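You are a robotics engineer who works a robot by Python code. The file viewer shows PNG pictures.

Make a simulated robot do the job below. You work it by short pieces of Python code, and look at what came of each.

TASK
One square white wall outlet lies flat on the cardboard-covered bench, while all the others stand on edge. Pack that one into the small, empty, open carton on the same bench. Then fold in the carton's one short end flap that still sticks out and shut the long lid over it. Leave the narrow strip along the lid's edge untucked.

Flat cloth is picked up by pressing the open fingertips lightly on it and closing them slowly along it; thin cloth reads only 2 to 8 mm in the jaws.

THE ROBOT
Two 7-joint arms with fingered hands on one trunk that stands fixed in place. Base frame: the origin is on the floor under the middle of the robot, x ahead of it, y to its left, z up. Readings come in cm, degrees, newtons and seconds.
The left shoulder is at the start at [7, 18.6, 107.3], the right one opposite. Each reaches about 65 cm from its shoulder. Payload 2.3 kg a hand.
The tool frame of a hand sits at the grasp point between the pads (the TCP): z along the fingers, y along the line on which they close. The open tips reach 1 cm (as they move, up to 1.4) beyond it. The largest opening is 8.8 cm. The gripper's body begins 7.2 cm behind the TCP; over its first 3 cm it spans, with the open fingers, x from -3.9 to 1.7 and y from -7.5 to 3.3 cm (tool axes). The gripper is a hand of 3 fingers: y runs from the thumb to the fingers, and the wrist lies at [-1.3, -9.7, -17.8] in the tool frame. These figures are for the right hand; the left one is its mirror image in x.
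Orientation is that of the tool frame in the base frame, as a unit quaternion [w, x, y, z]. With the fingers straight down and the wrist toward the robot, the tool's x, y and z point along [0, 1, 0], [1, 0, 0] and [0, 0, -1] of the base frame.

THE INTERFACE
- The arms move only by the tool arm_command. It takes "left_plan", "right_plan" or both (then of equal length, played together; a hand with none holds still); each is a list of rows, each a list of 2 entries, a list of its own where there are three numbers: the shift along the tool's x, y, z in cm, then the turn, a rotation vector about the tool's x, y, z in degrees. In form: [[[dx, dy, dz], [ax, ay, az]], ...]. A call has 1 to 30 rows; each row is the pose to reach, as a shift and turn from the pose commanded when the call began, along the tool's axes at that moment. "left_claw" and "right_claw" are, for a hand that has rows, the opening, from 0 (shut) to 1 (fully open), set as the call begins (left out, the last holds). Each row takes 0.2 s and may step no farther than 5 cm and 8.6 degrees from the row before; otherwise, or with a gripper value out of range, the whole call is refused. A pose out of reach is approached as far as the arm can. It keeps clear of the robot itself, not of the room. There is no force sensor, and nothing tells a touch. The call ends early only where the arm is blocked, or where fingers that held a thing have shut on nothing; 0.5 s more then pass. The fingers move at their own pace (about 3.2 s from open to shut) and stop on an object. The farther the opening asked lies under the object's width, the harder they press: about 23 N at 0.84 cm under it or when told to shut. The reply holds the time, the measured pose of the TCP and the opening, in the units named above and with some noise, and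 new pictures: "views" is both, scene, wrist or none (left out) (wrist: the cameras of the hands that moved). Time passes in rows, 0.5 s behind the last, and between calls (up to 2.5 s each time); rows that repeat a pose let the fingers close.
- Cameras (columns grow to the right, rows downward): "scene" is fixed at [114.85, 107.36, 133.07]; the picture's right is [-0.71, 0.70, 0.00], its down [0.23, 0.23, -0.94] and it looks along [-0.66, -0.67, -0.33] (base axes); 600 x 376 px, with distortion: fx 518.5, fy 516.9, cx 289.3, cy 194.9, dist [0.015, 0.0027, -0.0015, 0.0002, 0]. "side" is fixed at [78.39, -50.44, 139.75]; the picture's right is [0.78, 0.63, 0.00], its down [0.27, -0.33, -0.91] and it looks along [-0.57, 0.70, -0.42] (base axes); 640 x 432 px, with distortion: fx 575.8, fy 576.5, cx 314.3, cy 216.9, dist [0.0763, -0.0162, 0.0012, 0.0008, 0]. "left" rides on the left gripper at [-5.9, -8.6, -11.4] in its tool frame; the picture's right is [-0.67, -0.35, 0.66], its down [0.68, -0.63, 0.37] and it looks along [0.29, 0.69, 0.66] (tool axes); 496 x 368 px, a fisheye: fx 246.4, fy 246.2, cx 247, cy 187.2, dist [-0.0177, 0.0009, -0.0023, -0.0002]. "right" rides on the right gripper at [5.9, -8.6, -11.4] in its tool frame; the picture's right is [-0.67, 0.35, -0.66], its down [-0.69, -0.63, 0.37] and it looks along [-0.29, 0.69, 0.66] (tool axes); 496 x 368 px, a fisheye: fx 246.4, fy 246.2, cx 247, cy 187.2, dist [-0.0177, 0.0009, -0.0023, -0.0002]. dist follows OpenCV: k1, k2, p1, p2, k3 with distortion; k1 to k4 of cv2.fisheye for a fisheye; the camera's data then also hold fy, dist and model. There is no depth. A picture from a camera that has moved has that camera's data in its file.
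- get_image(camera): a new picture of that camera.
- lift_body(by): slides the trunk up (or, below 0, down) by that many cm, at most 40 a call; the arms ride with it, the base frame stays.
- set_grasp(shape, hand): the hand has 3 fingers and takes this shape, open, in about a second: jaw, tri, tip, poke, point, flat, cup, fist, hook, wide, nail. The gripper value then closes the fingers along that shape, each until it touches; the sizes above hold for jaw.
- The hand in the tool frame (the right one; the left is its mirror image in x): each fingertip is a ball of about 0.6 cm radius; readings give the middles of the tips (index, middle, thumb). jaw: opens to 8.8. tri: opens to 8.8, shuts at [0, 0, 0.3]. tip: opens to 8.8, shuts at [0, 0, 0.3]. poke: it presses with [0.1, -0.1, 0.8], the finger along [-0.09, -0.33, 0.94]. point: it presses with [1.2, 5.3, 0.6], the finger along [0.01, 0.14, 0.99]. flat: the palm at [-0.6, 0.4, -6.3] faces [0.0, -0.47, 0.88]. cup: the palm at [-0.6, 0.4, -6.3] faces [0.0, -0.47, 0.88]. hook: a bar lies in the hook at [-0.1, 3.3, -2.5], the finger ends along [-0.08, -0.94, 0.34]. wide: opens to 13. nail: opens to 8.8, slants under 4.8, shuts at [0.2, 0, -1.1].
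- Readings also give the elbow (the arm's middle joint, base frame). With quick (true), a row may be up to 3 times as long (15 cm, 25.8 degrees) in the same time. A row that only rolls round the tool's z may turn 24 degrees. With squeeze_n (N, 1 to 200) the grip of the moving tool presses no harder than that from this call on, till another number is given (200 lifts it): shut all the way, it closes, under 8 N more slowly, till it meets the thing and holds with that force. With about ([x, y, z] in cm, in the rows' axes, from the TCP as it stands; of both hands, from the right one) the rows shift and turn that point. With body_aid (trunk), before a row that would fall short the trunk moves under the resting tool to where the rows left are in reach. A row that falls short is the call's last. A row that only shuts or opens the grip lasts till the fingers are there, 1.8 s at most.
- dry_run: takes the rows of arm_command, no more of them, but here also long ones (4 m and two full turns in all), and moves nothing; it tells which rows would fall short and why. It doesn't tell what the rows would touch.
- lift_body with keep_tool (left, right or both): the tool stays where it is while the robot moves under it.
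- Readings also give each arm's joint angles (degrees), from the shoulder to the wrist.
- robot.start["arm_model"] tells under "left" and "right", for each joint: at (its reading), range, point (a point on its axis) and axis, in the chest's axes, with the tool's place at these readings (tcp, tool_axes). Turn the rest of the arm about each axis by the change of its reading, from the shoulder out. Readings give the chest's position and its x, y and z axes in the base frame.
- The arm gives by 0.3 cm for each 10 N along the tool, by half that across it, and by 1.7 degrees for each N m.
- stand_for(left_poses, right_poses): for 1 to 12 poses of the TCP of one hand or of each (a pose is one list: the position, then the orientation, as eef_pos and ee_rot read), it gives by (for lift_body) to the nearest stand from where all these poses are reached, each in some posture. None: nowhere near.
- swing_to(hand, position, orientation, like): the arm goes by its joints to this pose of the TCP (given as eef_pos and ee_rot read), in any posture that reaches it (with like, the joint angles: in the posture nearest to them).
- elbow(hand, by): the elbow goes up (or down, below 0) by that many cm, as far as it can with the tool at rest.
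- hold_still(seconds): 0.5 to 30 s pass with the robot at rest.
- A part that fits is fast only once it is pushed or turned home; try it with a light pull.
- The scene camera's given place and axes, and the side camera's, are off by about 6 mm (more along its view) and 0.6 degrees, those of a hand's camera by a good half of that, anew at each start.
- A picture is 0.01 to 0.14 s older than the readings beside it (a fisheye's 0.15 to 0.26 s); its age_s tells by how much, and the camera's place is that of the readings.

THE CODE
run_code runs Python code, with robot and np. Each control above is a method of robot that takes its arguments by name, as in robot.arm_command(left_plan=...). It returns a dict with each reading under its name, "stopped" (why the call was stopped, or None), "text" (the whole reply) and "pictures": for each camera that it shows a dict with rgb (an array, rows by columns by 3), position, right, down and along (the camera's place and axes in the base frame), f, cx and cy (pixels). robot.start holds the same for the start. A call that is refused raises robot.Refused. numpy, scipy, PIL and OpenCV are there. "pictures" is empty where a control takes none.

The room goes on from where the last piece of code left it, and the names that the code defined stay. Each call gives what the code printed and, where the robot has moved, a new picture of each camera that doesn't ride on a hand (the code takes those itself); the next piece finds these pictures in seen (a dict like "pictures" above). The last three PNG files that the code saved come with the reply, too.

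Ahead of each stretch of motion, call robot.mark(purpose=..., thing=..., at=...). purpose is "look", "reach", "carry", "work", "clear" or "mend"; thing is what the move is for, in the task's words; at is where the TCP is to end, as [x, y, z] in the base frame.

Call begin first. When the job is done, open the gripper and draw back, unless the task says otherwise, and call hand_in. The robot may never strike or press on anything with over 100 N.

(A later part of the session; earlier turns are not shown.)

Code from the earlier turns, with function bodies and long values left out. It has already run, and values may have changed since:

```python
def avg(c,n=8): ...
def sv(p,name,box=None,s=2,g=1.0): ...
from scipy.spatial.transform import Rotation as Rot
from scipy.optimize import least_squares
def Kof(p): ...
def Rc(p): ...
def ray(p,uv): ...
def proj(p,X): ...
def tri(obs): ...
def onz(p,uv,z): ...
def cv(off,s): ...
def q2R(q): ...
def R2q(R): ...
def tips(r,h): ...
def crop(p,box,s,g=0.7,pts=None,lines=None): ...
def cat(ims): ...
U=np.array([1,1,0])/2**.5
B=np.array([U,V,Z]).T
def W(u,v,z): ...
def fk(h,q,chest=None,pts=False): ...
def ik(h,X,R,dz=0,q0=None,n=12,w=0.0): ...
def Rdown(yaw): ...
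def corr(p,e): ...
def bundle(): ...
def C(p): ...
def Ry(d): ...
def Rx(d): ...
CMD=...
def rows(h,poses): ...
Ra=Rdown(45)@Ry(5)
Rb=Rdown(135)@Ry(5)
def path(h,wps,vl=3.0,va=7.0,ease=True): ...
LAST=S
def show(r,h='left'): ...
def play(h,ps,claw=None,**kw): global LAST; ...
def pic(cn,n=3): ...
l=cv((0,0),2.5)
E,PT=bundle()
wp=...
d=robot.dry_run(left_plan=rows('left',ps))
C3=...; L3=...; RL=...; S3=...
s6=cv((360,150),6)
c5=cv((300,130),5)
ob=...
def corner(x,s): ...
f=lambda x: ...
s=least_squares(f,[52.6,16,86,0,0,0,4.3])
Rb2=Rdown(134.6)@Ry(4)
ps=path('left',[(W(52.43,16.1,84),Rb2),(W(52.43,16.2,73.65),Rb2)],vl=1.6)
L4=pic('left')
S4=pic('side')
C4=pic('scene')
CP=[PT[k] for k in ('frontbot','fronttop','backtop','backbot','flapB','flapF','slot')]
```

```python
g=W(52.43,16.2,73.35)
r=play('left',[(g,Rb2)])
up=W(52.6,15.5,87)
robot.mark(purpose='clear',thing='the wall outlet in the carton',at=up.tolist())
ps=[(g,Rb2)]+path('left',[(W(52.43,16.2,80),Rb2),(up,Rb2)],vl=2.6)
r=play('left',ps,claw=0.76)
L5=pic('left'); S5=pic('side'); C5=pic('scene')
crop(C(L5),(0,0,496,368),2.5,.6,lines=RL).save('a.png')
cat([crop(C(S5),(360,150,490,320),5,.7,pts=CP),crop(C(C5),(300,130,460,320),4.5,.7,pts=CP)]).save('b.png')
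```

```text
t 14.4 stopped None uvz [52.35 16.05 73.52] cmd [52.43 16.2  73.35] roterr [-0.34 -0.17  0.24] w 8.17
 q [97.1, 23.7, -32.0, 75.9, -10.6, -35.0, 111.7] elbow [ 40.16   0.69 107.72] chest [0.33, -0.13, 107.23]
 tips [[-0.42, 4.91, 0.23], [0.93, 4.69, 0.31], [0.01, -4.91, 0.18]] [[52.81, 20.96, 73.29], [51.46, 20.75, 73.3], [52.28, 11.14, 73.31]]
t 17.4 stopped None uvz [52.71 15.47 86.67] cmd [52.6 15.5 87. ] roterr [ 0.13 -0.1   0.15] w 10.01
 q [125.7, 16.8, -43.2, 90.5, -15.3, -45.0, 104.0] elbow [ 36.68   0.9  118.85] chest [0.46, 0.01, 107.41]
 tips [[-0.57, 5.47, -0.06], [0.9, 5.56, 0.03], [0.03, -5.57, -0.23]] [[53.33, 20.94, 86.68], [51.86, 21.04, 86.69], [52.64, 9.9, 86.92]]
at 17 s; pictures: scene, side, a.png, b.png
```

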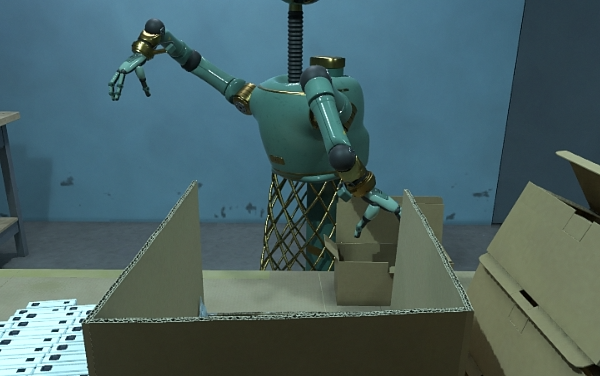

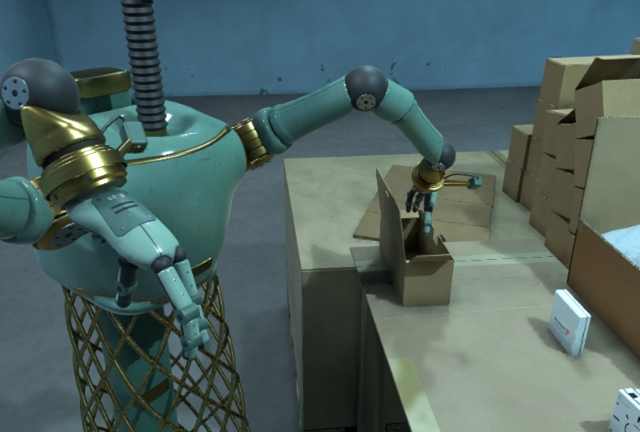

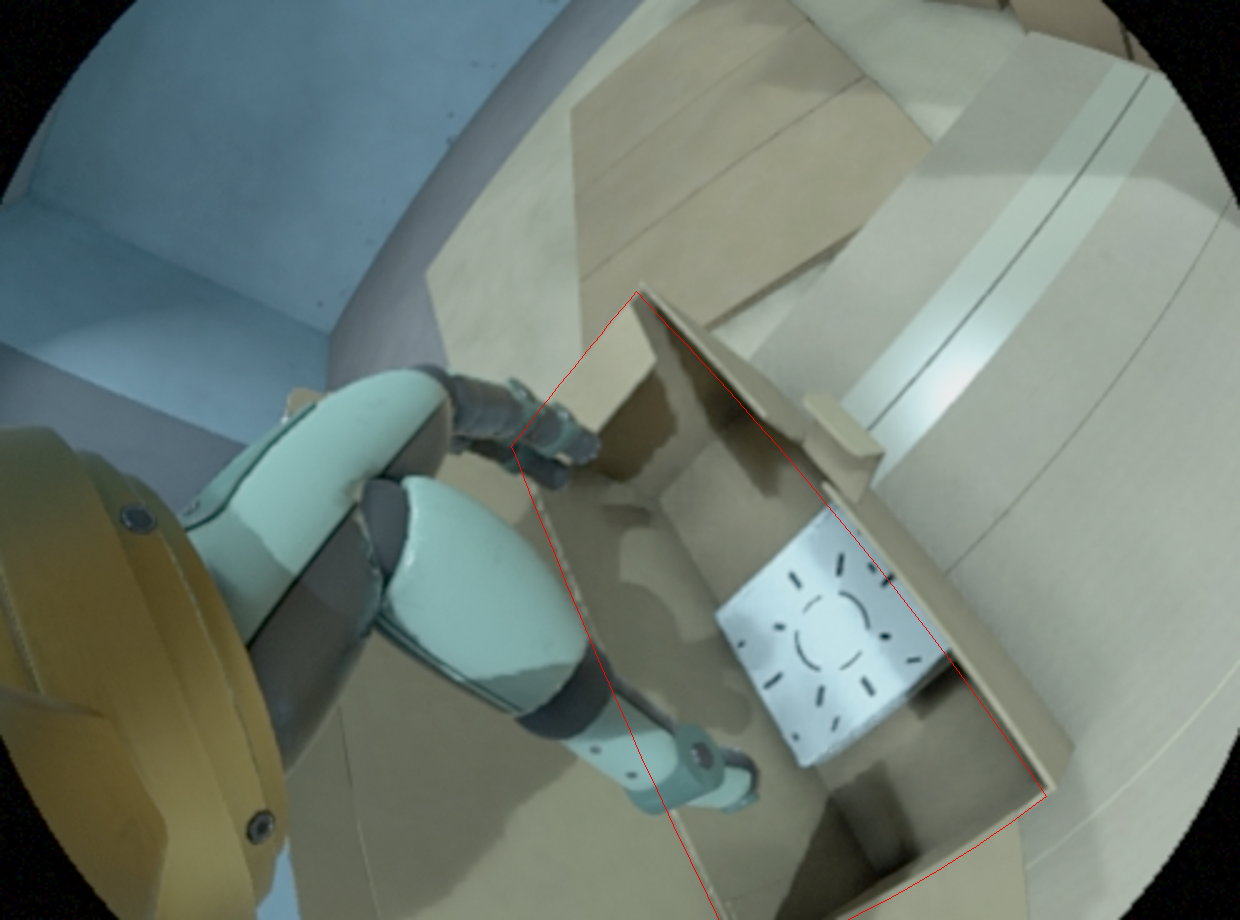

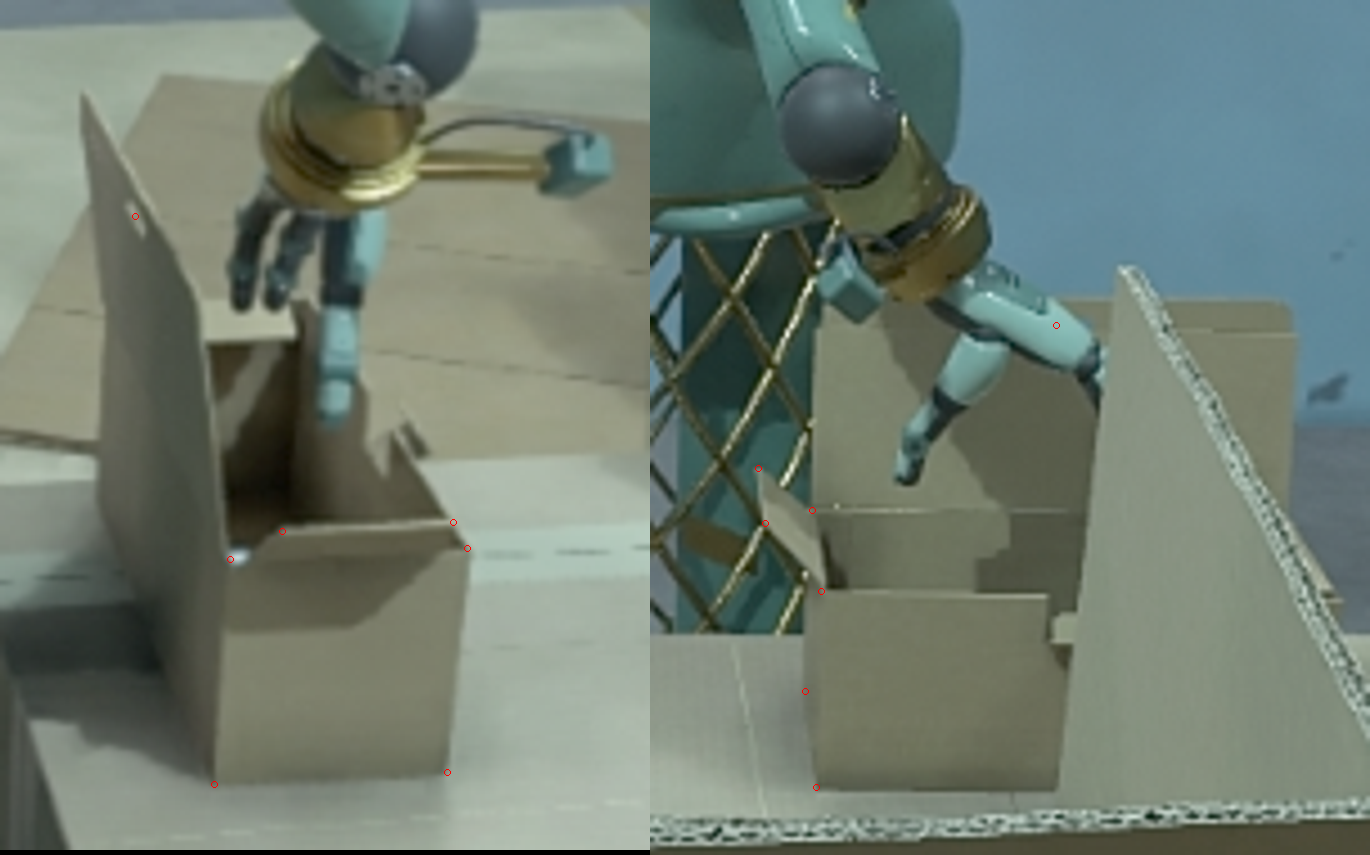

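```python
def chain(*a):
    o=[]
    for p,q in zip(a[:-1],a[1:]): o+=list(np.linspace(p,q,5))
    return o
HS={'index':chain((-.55,5.5,-.1,.65),(-.6,5.9,-1.6,.8),(-.7,5.3,-3.7,.85),(-.3,2.8,-7.3,1.1)),
'middle':chain((.9,5.55,0,.65),(1.1,6.1,-1.7,.8),(1.4,5.7,-4,.85),(1.9,2.8,-7.6,1.1)),
'thumb':chain((0,-5.6,-.2,.7),(0,-5,-2,.9),(0,-3.7,-4.3,1),(0,-1.8,-7.5,1.6)),
'body':chain((1,1.5,-8,2),(1.3,-4,-10.5,2.5),(1.3,-6,-12.7,3.6),(1.3,-9.7,-17.8,2.6)),
'cam':chain((-1,-7,-12.5,.6),(-6.2,-9.3,-12.1,1.9))}
HS={k:np.array(v) for k,v in HS.items()}
def rect(o,e1,e2): return (np.array(o,float),np.array(e1,float),np.array(e2,float))
def panels(phi=-45,psi=-9.5):
    p,s_=np.radians(phi),np.radians(psi)
    return {'flap':rect((48.3,5.5,82.7),(7.3,0,0),(0,4*np.sin(p),4*np.cos(p))),
    'lid':rect((47.7,5.6,82.75),(0,24.4,0),(11.2*np.sin(s_),0,11.2*np.cos(s_))),
    'end':rect((47.7,5.5,72.1),(9.6,0,0),(0,0,10.6)),'front':rect((57.35,5.5,72.1),(0,24.4,0),(0,0,10.6)),'back':rect((47.7,5.5,72.1),(0,24.4,0),(0,0,10.6))}
def clear(X,R,pn):
    out=[]
    for k,s_ in HS.items():
        Q=(X+s_[:,:3]@R.T)@B
        for n,(o,e1,e2) in pn.items():
            d=Q-o; cp=np.outer(np.clip(d@e1/(e1@e1),0,1),e1)+np.outer(np.clip(d@e2/(e2@e2),0,1),e2)
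            out.append((round(float((np.linalg.norm(d-cp,axis=1)-s_[:,3]).min()),1),k,n))
    return sorted(out)[:3]
def Rax(ax,d): return Rot.from_rotvec(ax*d,degrees=True).as_matrix()
F=np.array([.17,5.5,0])
def atF(u,v,z,R): return (W(u,v,z)-R@F,R)
Rf=Rax(U,22)@Rdown(105)
wpA=[atF(53.2,12,89.3,Rax(U,9)@Rdown(124)),atF(53,2.2,88,Rax(U,19)@Rdown(109)),atF(52.7,0.3,84.4,Rf)]
psA=path('left',wpA,vl=2.8)
for X,R in psA: print(B.T@(X+R@F),clear(X,R,panels()))
def fl(phi,rho=3.0):
    p=np.radians(phi); return (52.7,5.5+rho*np.sin(p)-.95*np.cos(p),82.75+rho*np.cos(p)+.8*np.sin(p))
PH=[-45,-22,0,22,45,65,82,96,108]
psB=[atF(52.7,1.4,84.3,Rf)]+[atF(*fl(p),Rax(U,np.interp(p,[-22,96],[22,8]))@Rdown(np.interp(p,[-22,96],[105,118]))) for p in PH]
for (X,R),p in zip(psB,[-45]+PH): print(p,B.T@(X+R@F),clear(X,R,panels(p)))
print(robot.dry_run(left_plan=rows('left',psA+psB))['text'])
```

```text
[52.65 19.68 87.55] [(4.3, 'middle', 'lid'), (4.5, 'body', 'lid'), (4.8, 'thumb', 'lid')]
[52.95 17.04 88.4 ] [(3.3, 'thumb', 'flap'), (4.5, 'thumb', 'end'), (4.5, 'thumb', 'lid')]
[53.13 14.39 88.98] [(1.8, 'thumb', 'flap'), (4.3, 'body', 'lid'), (4.6, 'thumb', 'lid')]
[53.21 11.74 89.32] [(2.1, 'thumb', 'flap'), (4.2, 'body', 'lid'), (4.7, 'middle', 'lid')]
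[53.25  8.8  89.33] [(4.1, 'thumb', 'flap'), (4.5, 'body', 'lid'), (4.6, 'middle', 'lid')]
[53.18  5.78 89.  ] [(3.9, 'index', 'flap'), (4.3, 'middle', 'flap'), (4.9, 'middle', 'lid')]
[53.06  3.2  88.4 ] [(2.2, 'index', 'flap'), (2.4, 'middle', 'flap'), (5.3, 'middle', 'lid')]
[52.89  1.5  87.28] [(1.4, 'middle', 'flap'), (1.7, 'index', 'flap'), (5.3, 'middle', 'end')]
[52.76  0.61 85.4 ] [(1.0, 'middle', 'flap'), (1.8, 'index', 'flap'), (4.7, 'middle', 'end')]
[52.7  0.3 84.4] [(1.3, 'middle', 'flap'), (2.2, 'index', 'flap'), (4.5, 'middle', 'end')]
-45 [52.7  1.4 84.3] [(0.2, 'middle', 'flap'), (1.1, 'index', 'flap'), (3.5, 'middle', 'end')]
-45 [52.7   2.71 84.31] [(-0.6, 'middle', 'flap'), (-0.2, 'index', 'flap'), (2.3, 'middle', 'end')]
-22 [52.7   3.5  85.23] [(-0.5, 'middle', 'flap'), (0.3, 'index', 'flap'), (2.5, 'middle', 'end')]
0 [52.7   4.55 85.75] [(-0.1, 'middle', 'flap'), (0.6, 'index', 'flap'), (2.6, 'index', 'end')]
22 [52.7   5.74 85.83] [(0.0, 'middle', 'flap'), (0.6, 'index', 'flap'), (2.5, 'index', 'end')]
45 [52.7   6.95 85.44] [(0.1, 'middle', 'flap'), (0.5, 'index', 'flap'), (2.3, 'index', 'end')]
65 [52.7   7.82 84.74] [(0.2, 'middle', 'flap'), (0.4, 'index', 'flap'), (2.3, 'index', 'end')]
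82 [52.7   8.34 83.96] [(0.2, 'middle', 'flap'), (0.3, 'index', 'flap'), (2.3, 'index', 'end')]
96 [52.7   8.58 83.23] [(0.2, 'index', 'flap'), (0.3, 'middle', 'flap'), (2.3, 'index', 'end')]
108 [52.7   8.65 82.58] [(0.2, 'index', 'flap'), (0.3, 'middle', 'flap'), (2.3, 'index', 'end')]
every row is in reach
left fingertips at the last pose, as now bent (base frame): [[31.7, 43.7, 82.5], [30.4, 43.2, 82.5], [36.4, 33.7, 81.2]]
at 17 s; pictures: scene, side
```

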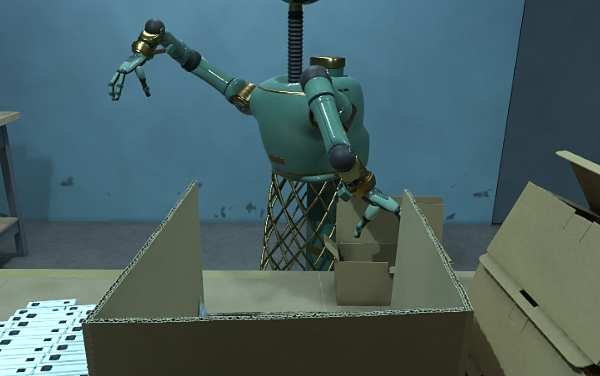

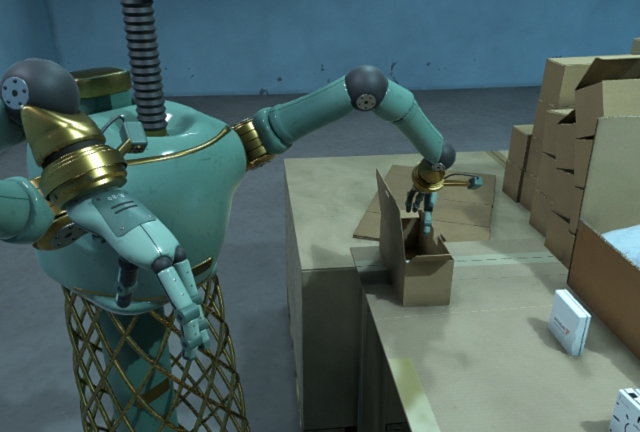

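```python
wpA=[atF(53.2,13,90.2,Rax(U,8)@Rdown(125)),atF(53,2.0,88.8,Rax(U,19)@Rdown(109)),atF(52.7,0.3,84.4,Rf)]
psA=path('left',wpA,vl=2.8)
robot.mark(purpose='reach',thing="the carton's short end flap",at=psA[-1][0].tolist())
r=play('left',psA)
S6=pic('side',1); C6=pic('scene',1)
cat([crop(C(S6),(360,150,490,320),5,.7,pts=CP),crop(C(C6),(270,150,430,320),4.5,.7,pts=CP)]).save('a.png')
if not r['stopped'] and np.linalg.norm(np.array(r['left_eef_pos'])-CMD['left'][0])<.6:
    robot.mark(purpose='work',thing="the carton's short end flap",at=psB[-1][0].tolist())
    r=play('left',psB)
    L7=pic('left'); S7=pic('side'); C7=pic('scene')
    crop(C(L7),(0,0,496,368),2.5,.6,lines=RL).save('b.png')
    cat([crop(C(S7),(360,150,490,320),5,.7,pts=CP),crop(C(C7),(270,150,430,320),4.5,.7,pts=CP)]).save('c.png')
```

```text
t 20.4 stopped None uvz [50.38 -4.16 82.47] cmd [50.1  -4.2  82.58] roterr [ 0.1  -0.23 -0.12] w 10.01
 q [105.2, -13.5, -20.9, 72.3, -28.7, -65.4, 121.9] elbow [ 30.79 -10.51 110.84] chest [0.58, -0.04, 107.34]
 tips [[-0.57, 5.47, -0.06], [0.9, 5.56, 0.03], [0.03, -5.57, -0.23]] [[53.6, -0.05, 84.19], [52.37, 0.74, 84.4], [47.58, -8.72, 80.89]]
t 22.9 stopped None uvz [51.09  3.39 82.21] cmd [51.25  3.39 81.84] roterr [-0.72 -0.04 -0.12] w 10.09
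 q [113.9, -2.5, -26.4, 91.1, -25.7, -44.0, 126.3] elbow [ 33.59  -7.53 114.6 ] chest [0.52, -0.43, 107.46]
 tips [[-0.57, 5.47, -0.06], [0.87, 5.65, -0.05], [0.03, -5.57, -0.23]] [[53.22, 8.39, 83.04], [51.9, 8.97, 83.12], [49.44, -1.91, 81.63]]
at 23 s; pictures: scene, side, a.png, b.png, c.png
```

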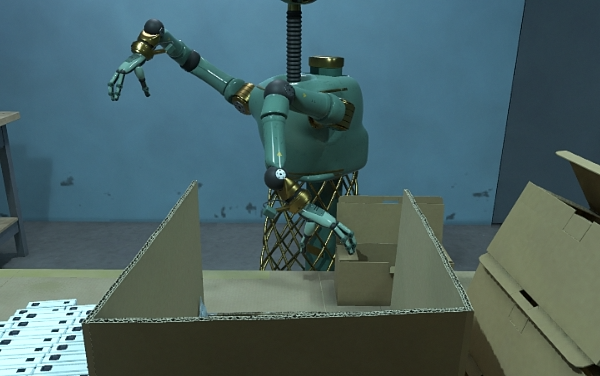

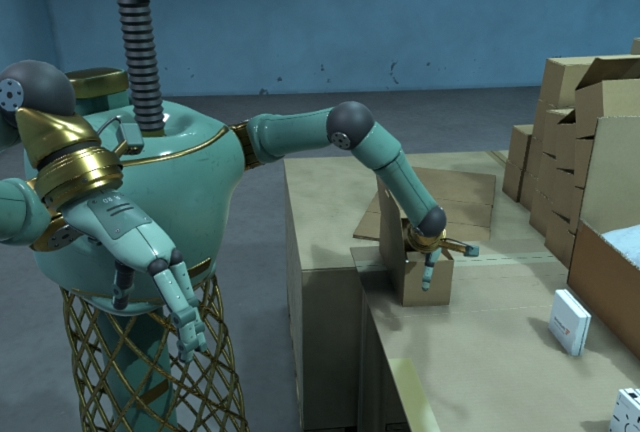

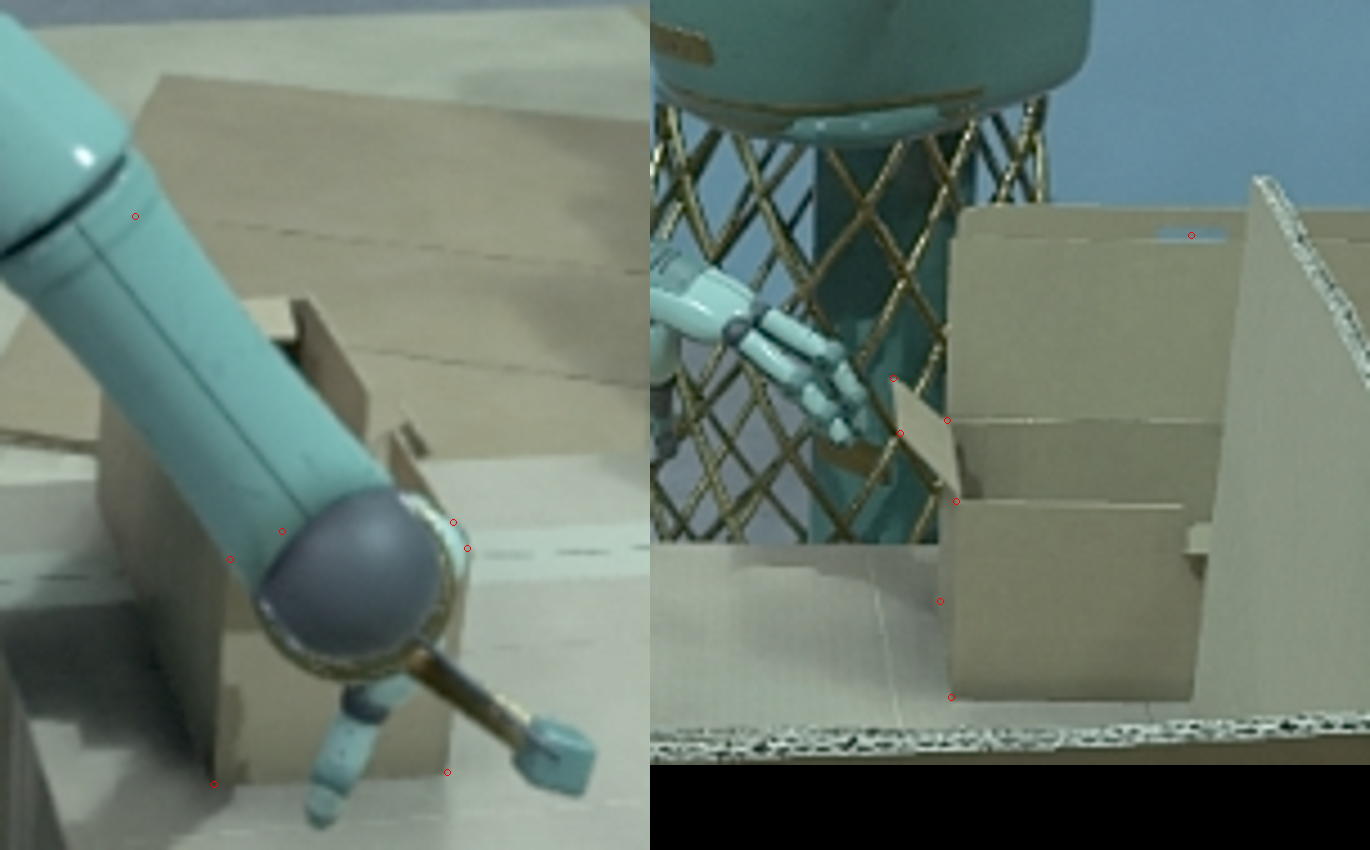

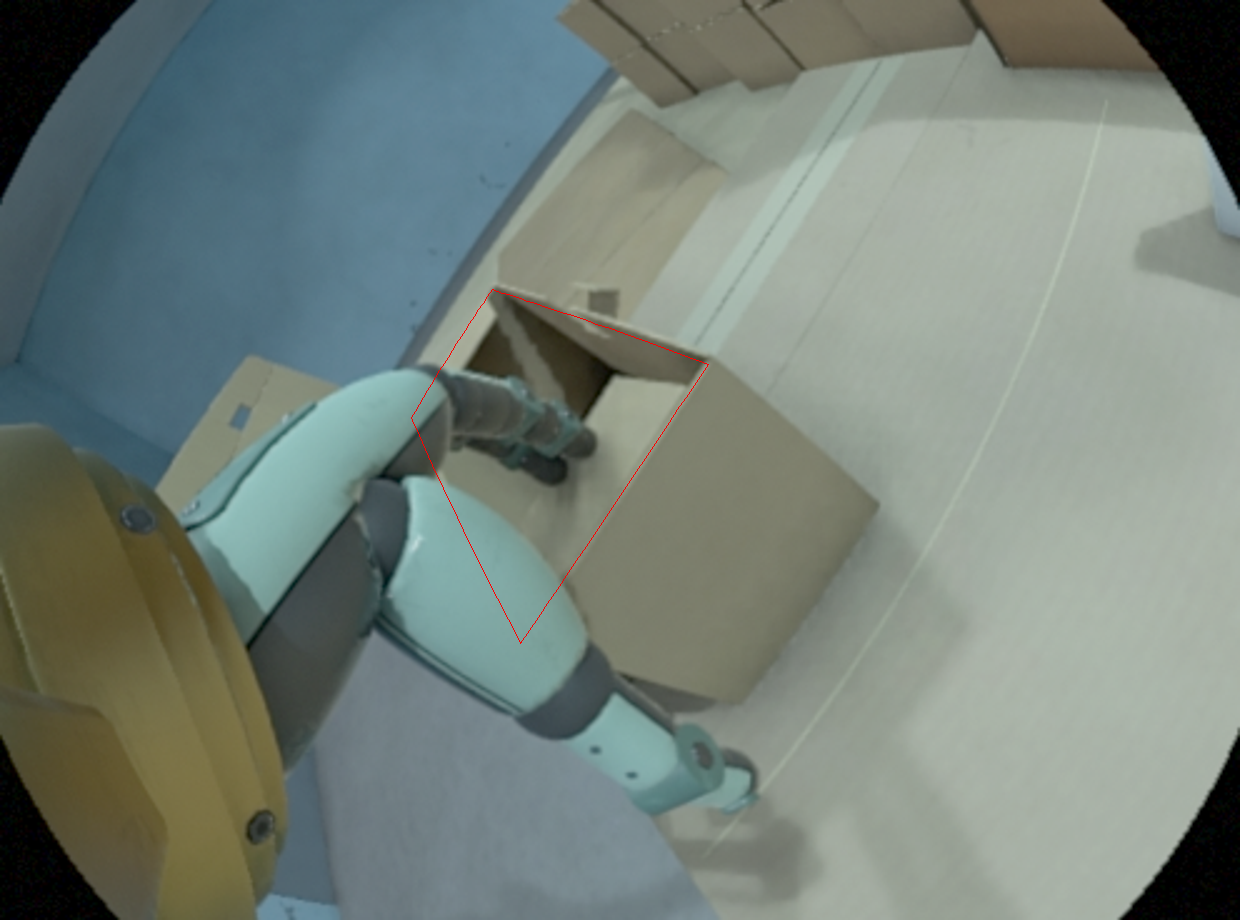

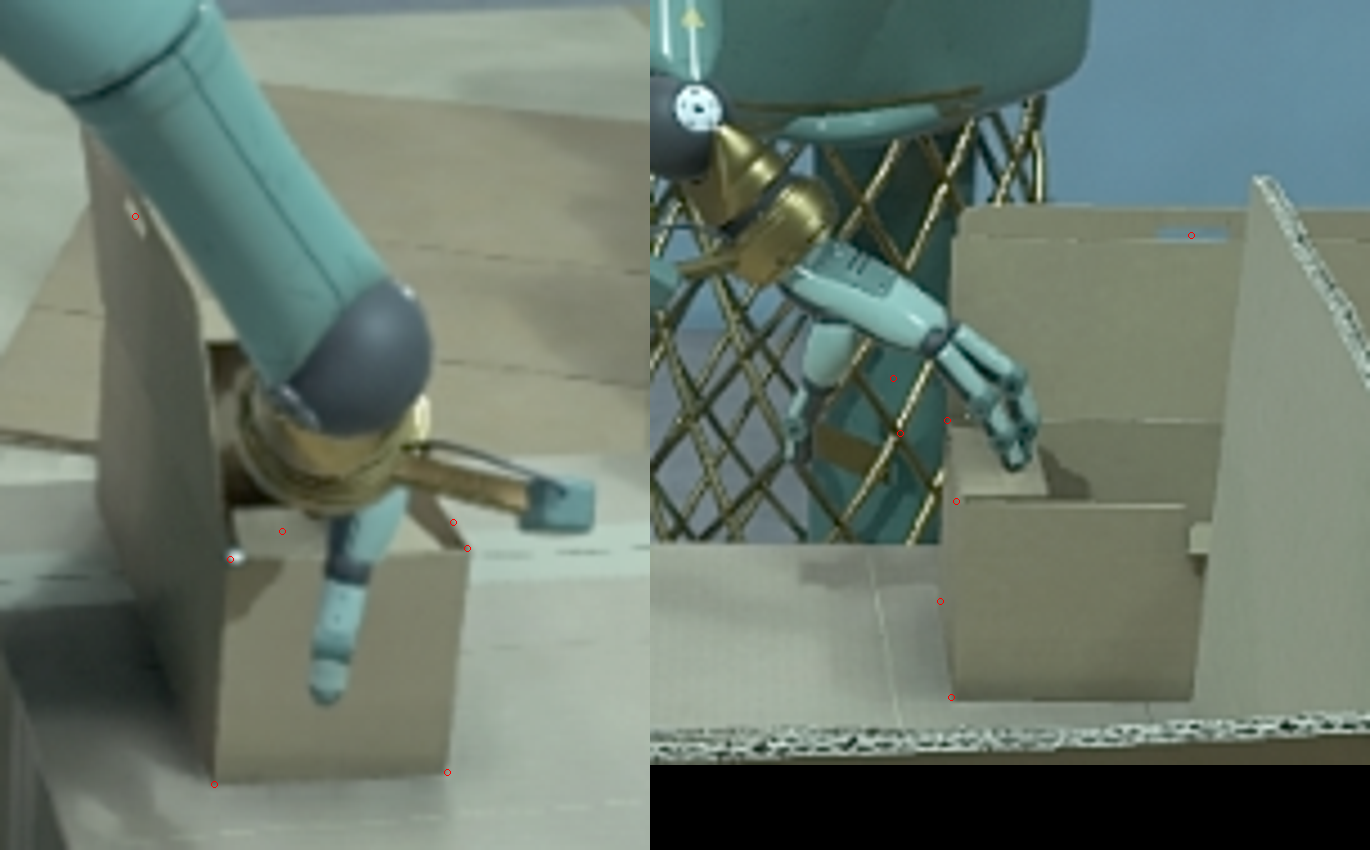

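```python
def Rl(t,yaw=136): return Rdown(yaw)@Ry(-t)
wpC=[atF(52.5,9.2,86.5,Rax(U,7)@Rdown(120)),atF(51,12,93,Rax(U,3)@Rl(7,127)),atF(46.3,16.5,96.6,Rl(16,134)),atF(43.2,19.5,94,Rl(22)),atF(43.9,20.6,90.3,Rl(22))]
psC=path('left',wpC,vl=2.6)
for X,R in psC: print(B.T@(X+R@F),clear(X,R,panels(90)))
def ld(psi,rho=7.8):
    p=np.radians(psi); t=np.interp(psi,[-10,90],[22,-4]); R=Rl(t)
    c_=W(47.7+rho*np.sin(p)-.7*np.cos(p),20.6,82.75+rho*np.cos(p)+.7*np.sin(p))
    return (c_-R@np.array([-.57,5.47,-.06]),R)
for p in [-10,0,20,40,60,80,90]:
    X,R=ld(p); print(p,B.T@X,clear(X,R,panels(90,p)))
d=robot.dry_run(left_plan=rows('left',psC+[ld(p) for p in range(-10,91,10)]))['text']; print(d)
if 'every row is in reach' in d:
    robot.mark(purpose='reach',thing="the carton's long lid",at=psC[-1][0].tolist())
    r=play('left',psC[:5])
    L8=pic('left'); S8=pic('side'); C8=pic('scene')
    crop(C(L8),(0,0,496,368),2.5,.6,lines=RL).save('b.png')
    cat([crop(C(S8),(360,150,490,320),5,.7,pts=CP),crop(C(C8),(300,150,460,320),4.5,.7,pts=CP)]).save('c.png')
```

```text
[52.66  8.76 83.87] [(0.5, 'middle', 'flap'), (0.6, 'index', 'flap'), (2.6, 'index', 'end')]
[52.51  9.17 86.36] [(2.9, 'body', 'lid'), (3.0, 'middle', 'flap'), (3.1, 'index', 'flap')]
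[52.2   9.92 88.82] [(3.1, 'body', 'lid'), (3.3, 'middle', 'lid'), (4.5, 'thumb', 'lid')]
[51.72 10.98 91.2 ] [(3.7, 'middle', 'lid'), (4.2, 'body', 'lid'), (4.5, 'thumb', 'lid')]
[50.92 12.08 93.13] [(3.3, 'middle', 'lid'), (4.3, 'thumb', 'lid'), (5.0, 'index', 'lid')]
[49.46 13.53 94.93] [(2.4, 'middle', 'lid'), (3.5, 'thumb', 'lid'), (3.9, 'index', 'lid')]
[47.58 15.32 96.31] [(1.9, 'middle', 'lid'), (2.5, 'thumb', 'lid'), (3.0, 'index', 'lid')]
[45.74 17.05 96.49] [(2.0, 'middle', 'lid'), (2.2, 'thumb', 'lid'), (2.4, 'index', 'lid')]
[43.78 18.94 95.09] [(1.5, 'index', 'lid'), (1.7, 'thumb', 'lid'), (2.3, 'middle', 'lid')]
[43.22 19.69 93.18] [(1.4, 'index', 'lid'), (1.7, 'thumb', 'lid'), (2.8, 'middle', 'lid')]
[43.62 20.29 91.3 ] [(1.3, 'index', 'lid'), (1.6, 'thumb', 'lid'), (2.7, 'middle', 'lid')]
[43.9 20.6 90.3] [(1.2, 'index', 'lid'), (1.5, 'thumb', 'lid'), (2.6, 'middle', 'lid')]
-10 [45.25 15.12 90.04] [(0.1, 'index', 'lid'), (0.4, 'thumb', 'lid'), (1.5, 'middle', 'lid')]
0 [46.58 15.12 90.3 ] [(0.1, 'index', 'lid'), (0.4, 'thumb', 'lid'), (1.4, 'middle', 'lid')]
20 [49.27 15.12 90.12] [(0.1, 'index', 'lid'), (0.4, 'thumb', 'lid'), (1.2, 'middle', 'lid')]
40 [51.72 15.12 89.03] [(0.1, 'index', 'lid'), (0.3, 'thumb', 'lid'), (1.0, 'middle', 'lid')]
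60 [53.64 15.12 87.16] [(0.1, 'index', 'lid'), (0.3, 'thumb', 'lid'), (0.6, 'middle', 'lid')]
80 [54.78 15.12 84.75] [(0.1, 'index', 'lid'), (0.2, 'thumb', 'lid'), (0.3, 'middle', 'lid')]
90 [55.02 15.12 83.43] [(0.1, 'index', 'lid'), (0.1, 'middle', 'lid'), (0.2, 'thumb', 'flap')]
every row is in reach
left fingertips at the last pose, as now bent (base frame): [[24.6, 53.8, 83.3], [23.5, 53.0, 83.4], [32.2, 45.8, 83.5]]
t 24.5 stopped None uvz [50.52  6.79 92.89] cmd [50.34  6.62 92.88] roterr [ 0.38 -0.05  0.05] w 9.94
 q [141.1, -3.2, -33.1, 108.3, -25.9, -43.8, 123.3] elbow [ 29.48  -2.98 123.89] chest [0.41, -0.12, 107.47]
 tips [[-0.57, 5.47, -0.06], [0.99, 5.47, 0.12], [0.03, -5.57, -0.23]] [[51.82, 12.12, 93.26], [50.31, 12.34, 92.89], [49.69, 1.27, 92.87]]
at 24 s; pictures: scene, side, b.png, c.png
```

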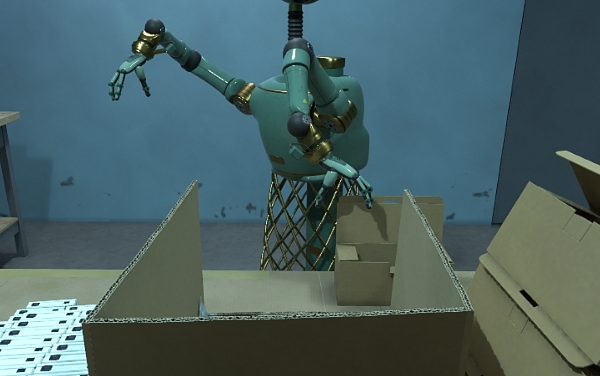

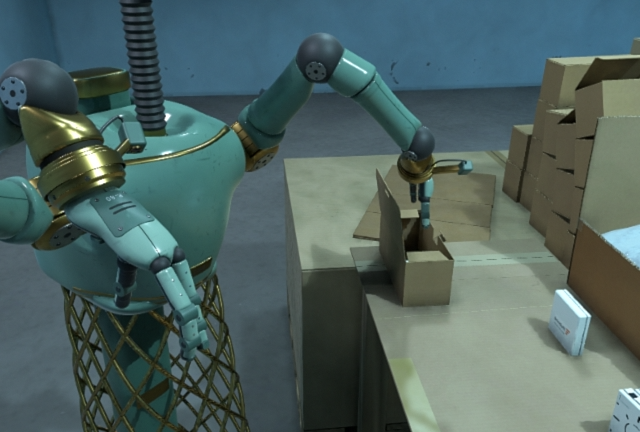

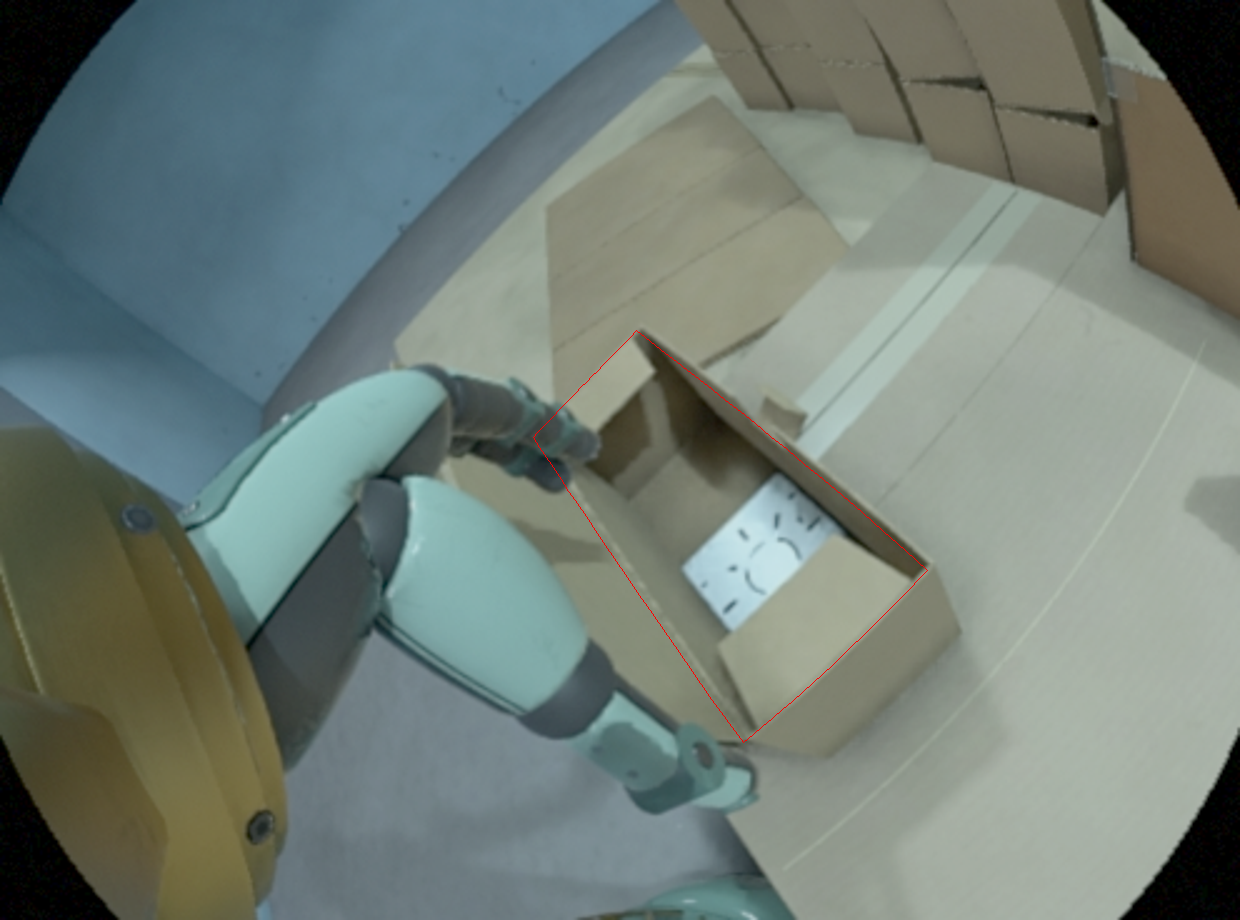

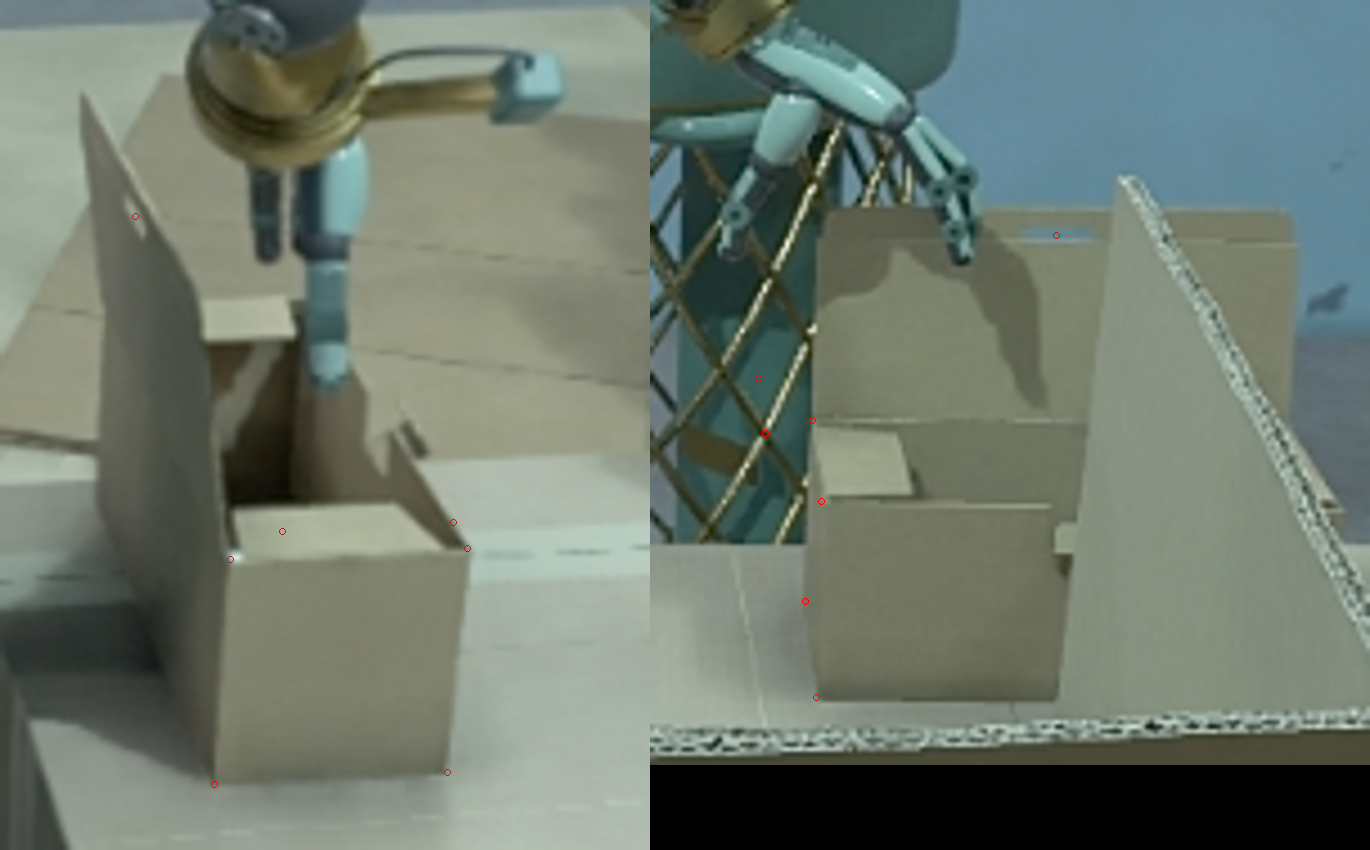

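```python
r=play('left',psC[5:])
if not r['stopped'] and np.linalg.norm(np.array(r['left_eef_pos'])-CMD['left'][0])<.6:
    robot.mark(purpose='work',thing="the carton's long lid",at=ld(90)[0].tolist())
    r=play('left',[ld(p) for p in (-10,0,10,20,30)])
L9=pic('left'); S9=pic('side'); C9=pic('scene')
crop(C(L9),(0,0,496,368),2.5,.6,lines=RL).save('b.png')
cat([crop(C(S9),(360,150,490,320),5,.7,pts=CP[:4]),crop(C(C9),(300,150,460,320),4.5,.7,pts=CP[:4])]).save('c.png')
```

```text
t 26.8 stopped None uvz [44.43 15.15 90.27] cmd [44.15 15.1  90.36] roterr [0.29 0.08 0.02] w 9.94
 q [133.4, -12.1, -50.8, 142.5, -28.1, 0.5, 140.3] elbow [ 28.23  -6.34 122.01] chest [0.39, -0.12, 107.42]
 tips [[-0.57, 5.47, -0.06], [0.99, 5.47, 0.12], [0.03, -5.57, -0.23]] [[44.85, 20.63, 90.51], [43.47, 20.61, 89.76], [44.4, 9.58, 90.5]]
t 28.8 stopped None uvz [50.65 15.37 89.42] cmd [50.54 15.12 89.68] roterr [ 0.22 -0.04  0.17] w 9.94
 q [137.5, 7.8, -44.8, 114.5, -32.7, -26.3, 130.5] elbow [ 33.28   0.01 122.67] chest [0.39, 0.08, 107.28]
 tips [[-0.57, 5.47, -0.06], [0.99, 5.47, 0.12], [0.03, -5.57, -0.23]] [[51.12, 20.84, 89.58], [49.63, 20.82, 89.09], [50.65, 9.8, 89.66]]
at 29 s; pictures: scene, side, b.png, c.png
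```

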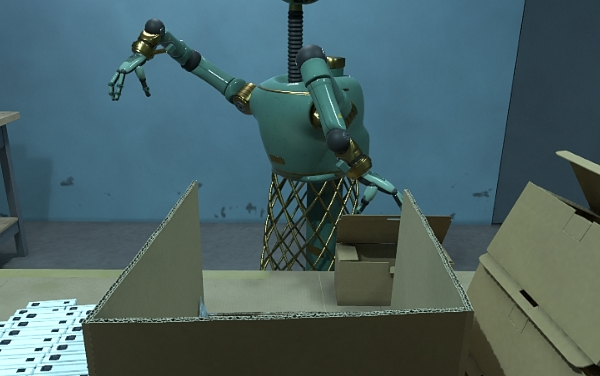

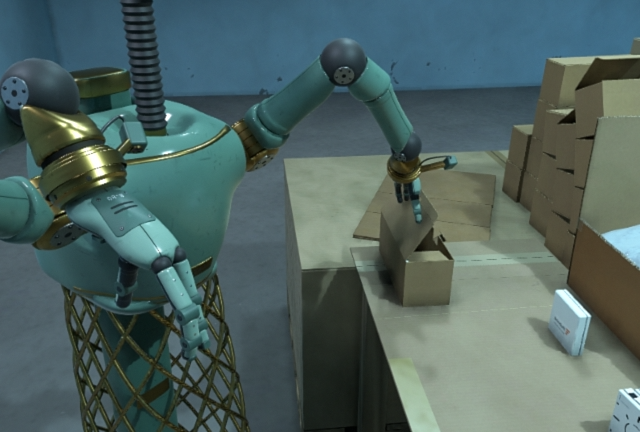

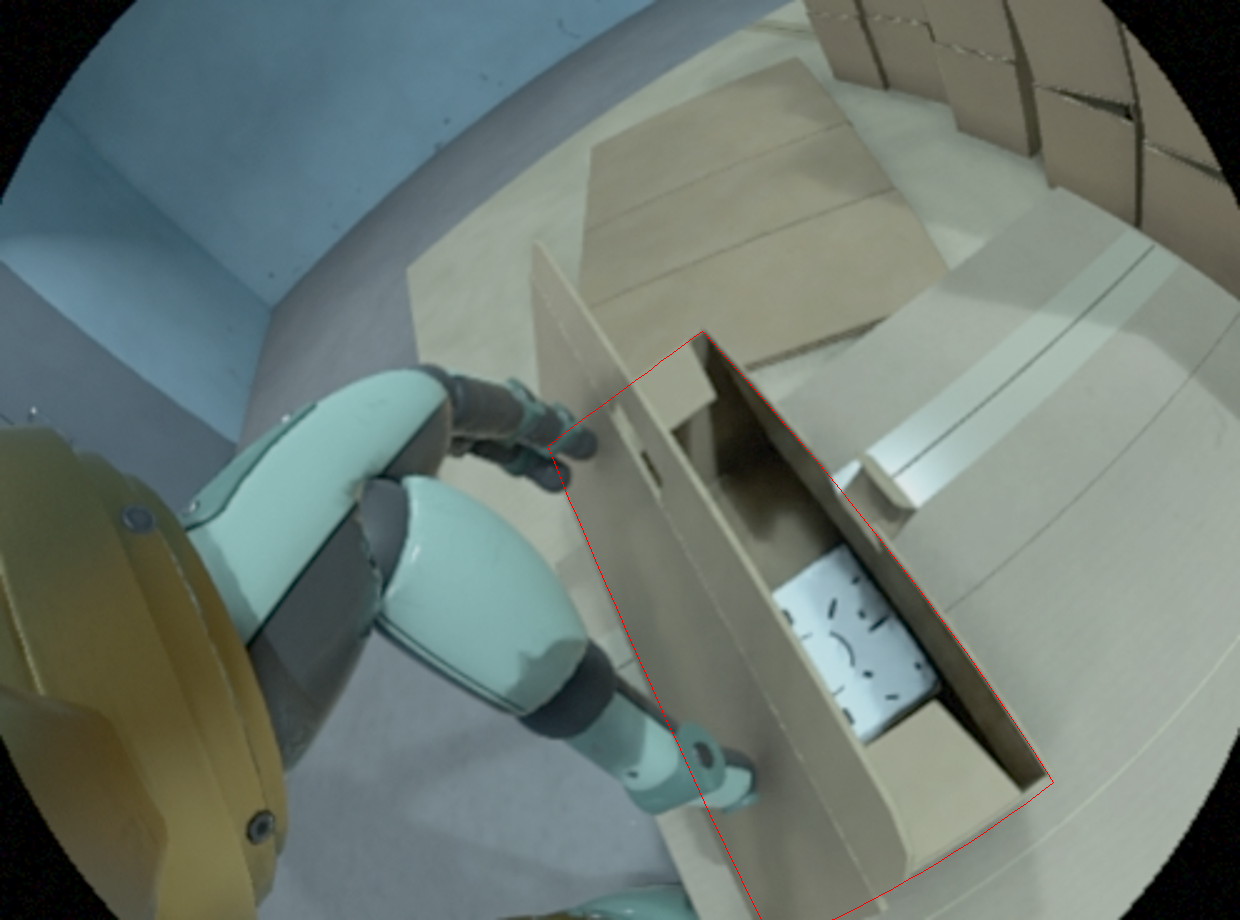

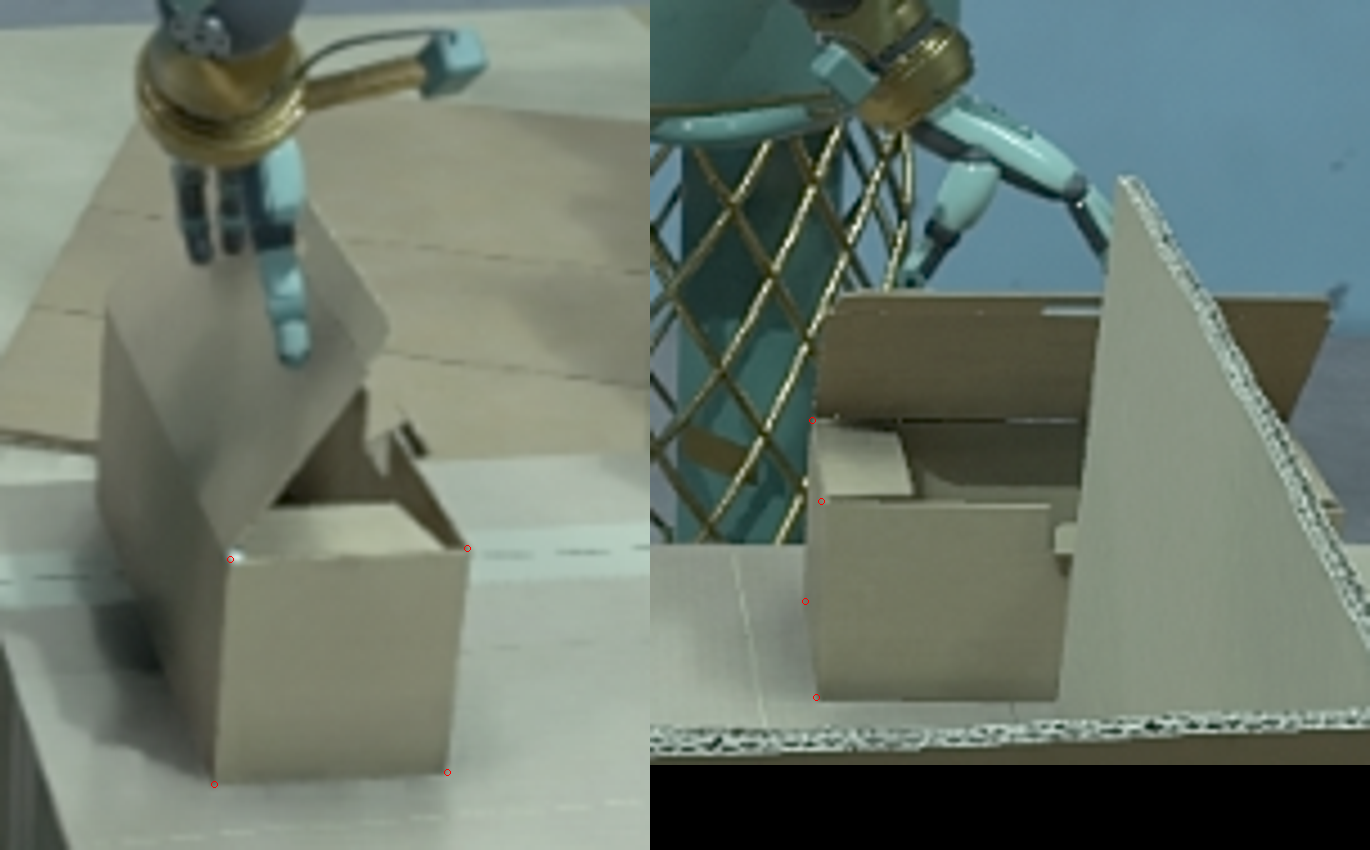

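```python
r=play('left',[ld(p) for p in (41,52,63,73,82,88,91)])
L10=pic('left'); S10=pic('side'); C10=pic('scene')
crop(C(L10),(0,0,496,368),2.5,.6,lines=RL).save('b.png')
cat([crop(C(S10),(360,150,490,320),5,.7,pts=CP[:4]),crop(C(C10),(300,150,460,320),4.5,.7,pts=CP[:4])]).save('c.png')
```

```text
t 30.7 stopped None uvz [54.97 15.06 83.29] cmd [55.03 15.12 83.29] roterr [-0.6   0.35 -0.07] w 10.07
 q [119.3, 27.9, -31.1, 76.0, -27.9, -52.5, 114.5] elbow [ 39.06   3.83 115.12] chest [0.45, -0.12, 107.42]
 tips [[-0.57, 5.47, -0.06], [0.98, 5.73, -0.03], [0.03, -5.57, -0.23]] [[55.45, 20.54, 83.36], [53.89, 20.77, 83.45], [55.06, 9.49, 83.46]]
at 31 s; pictures: scene, side, b.png, c.png
```

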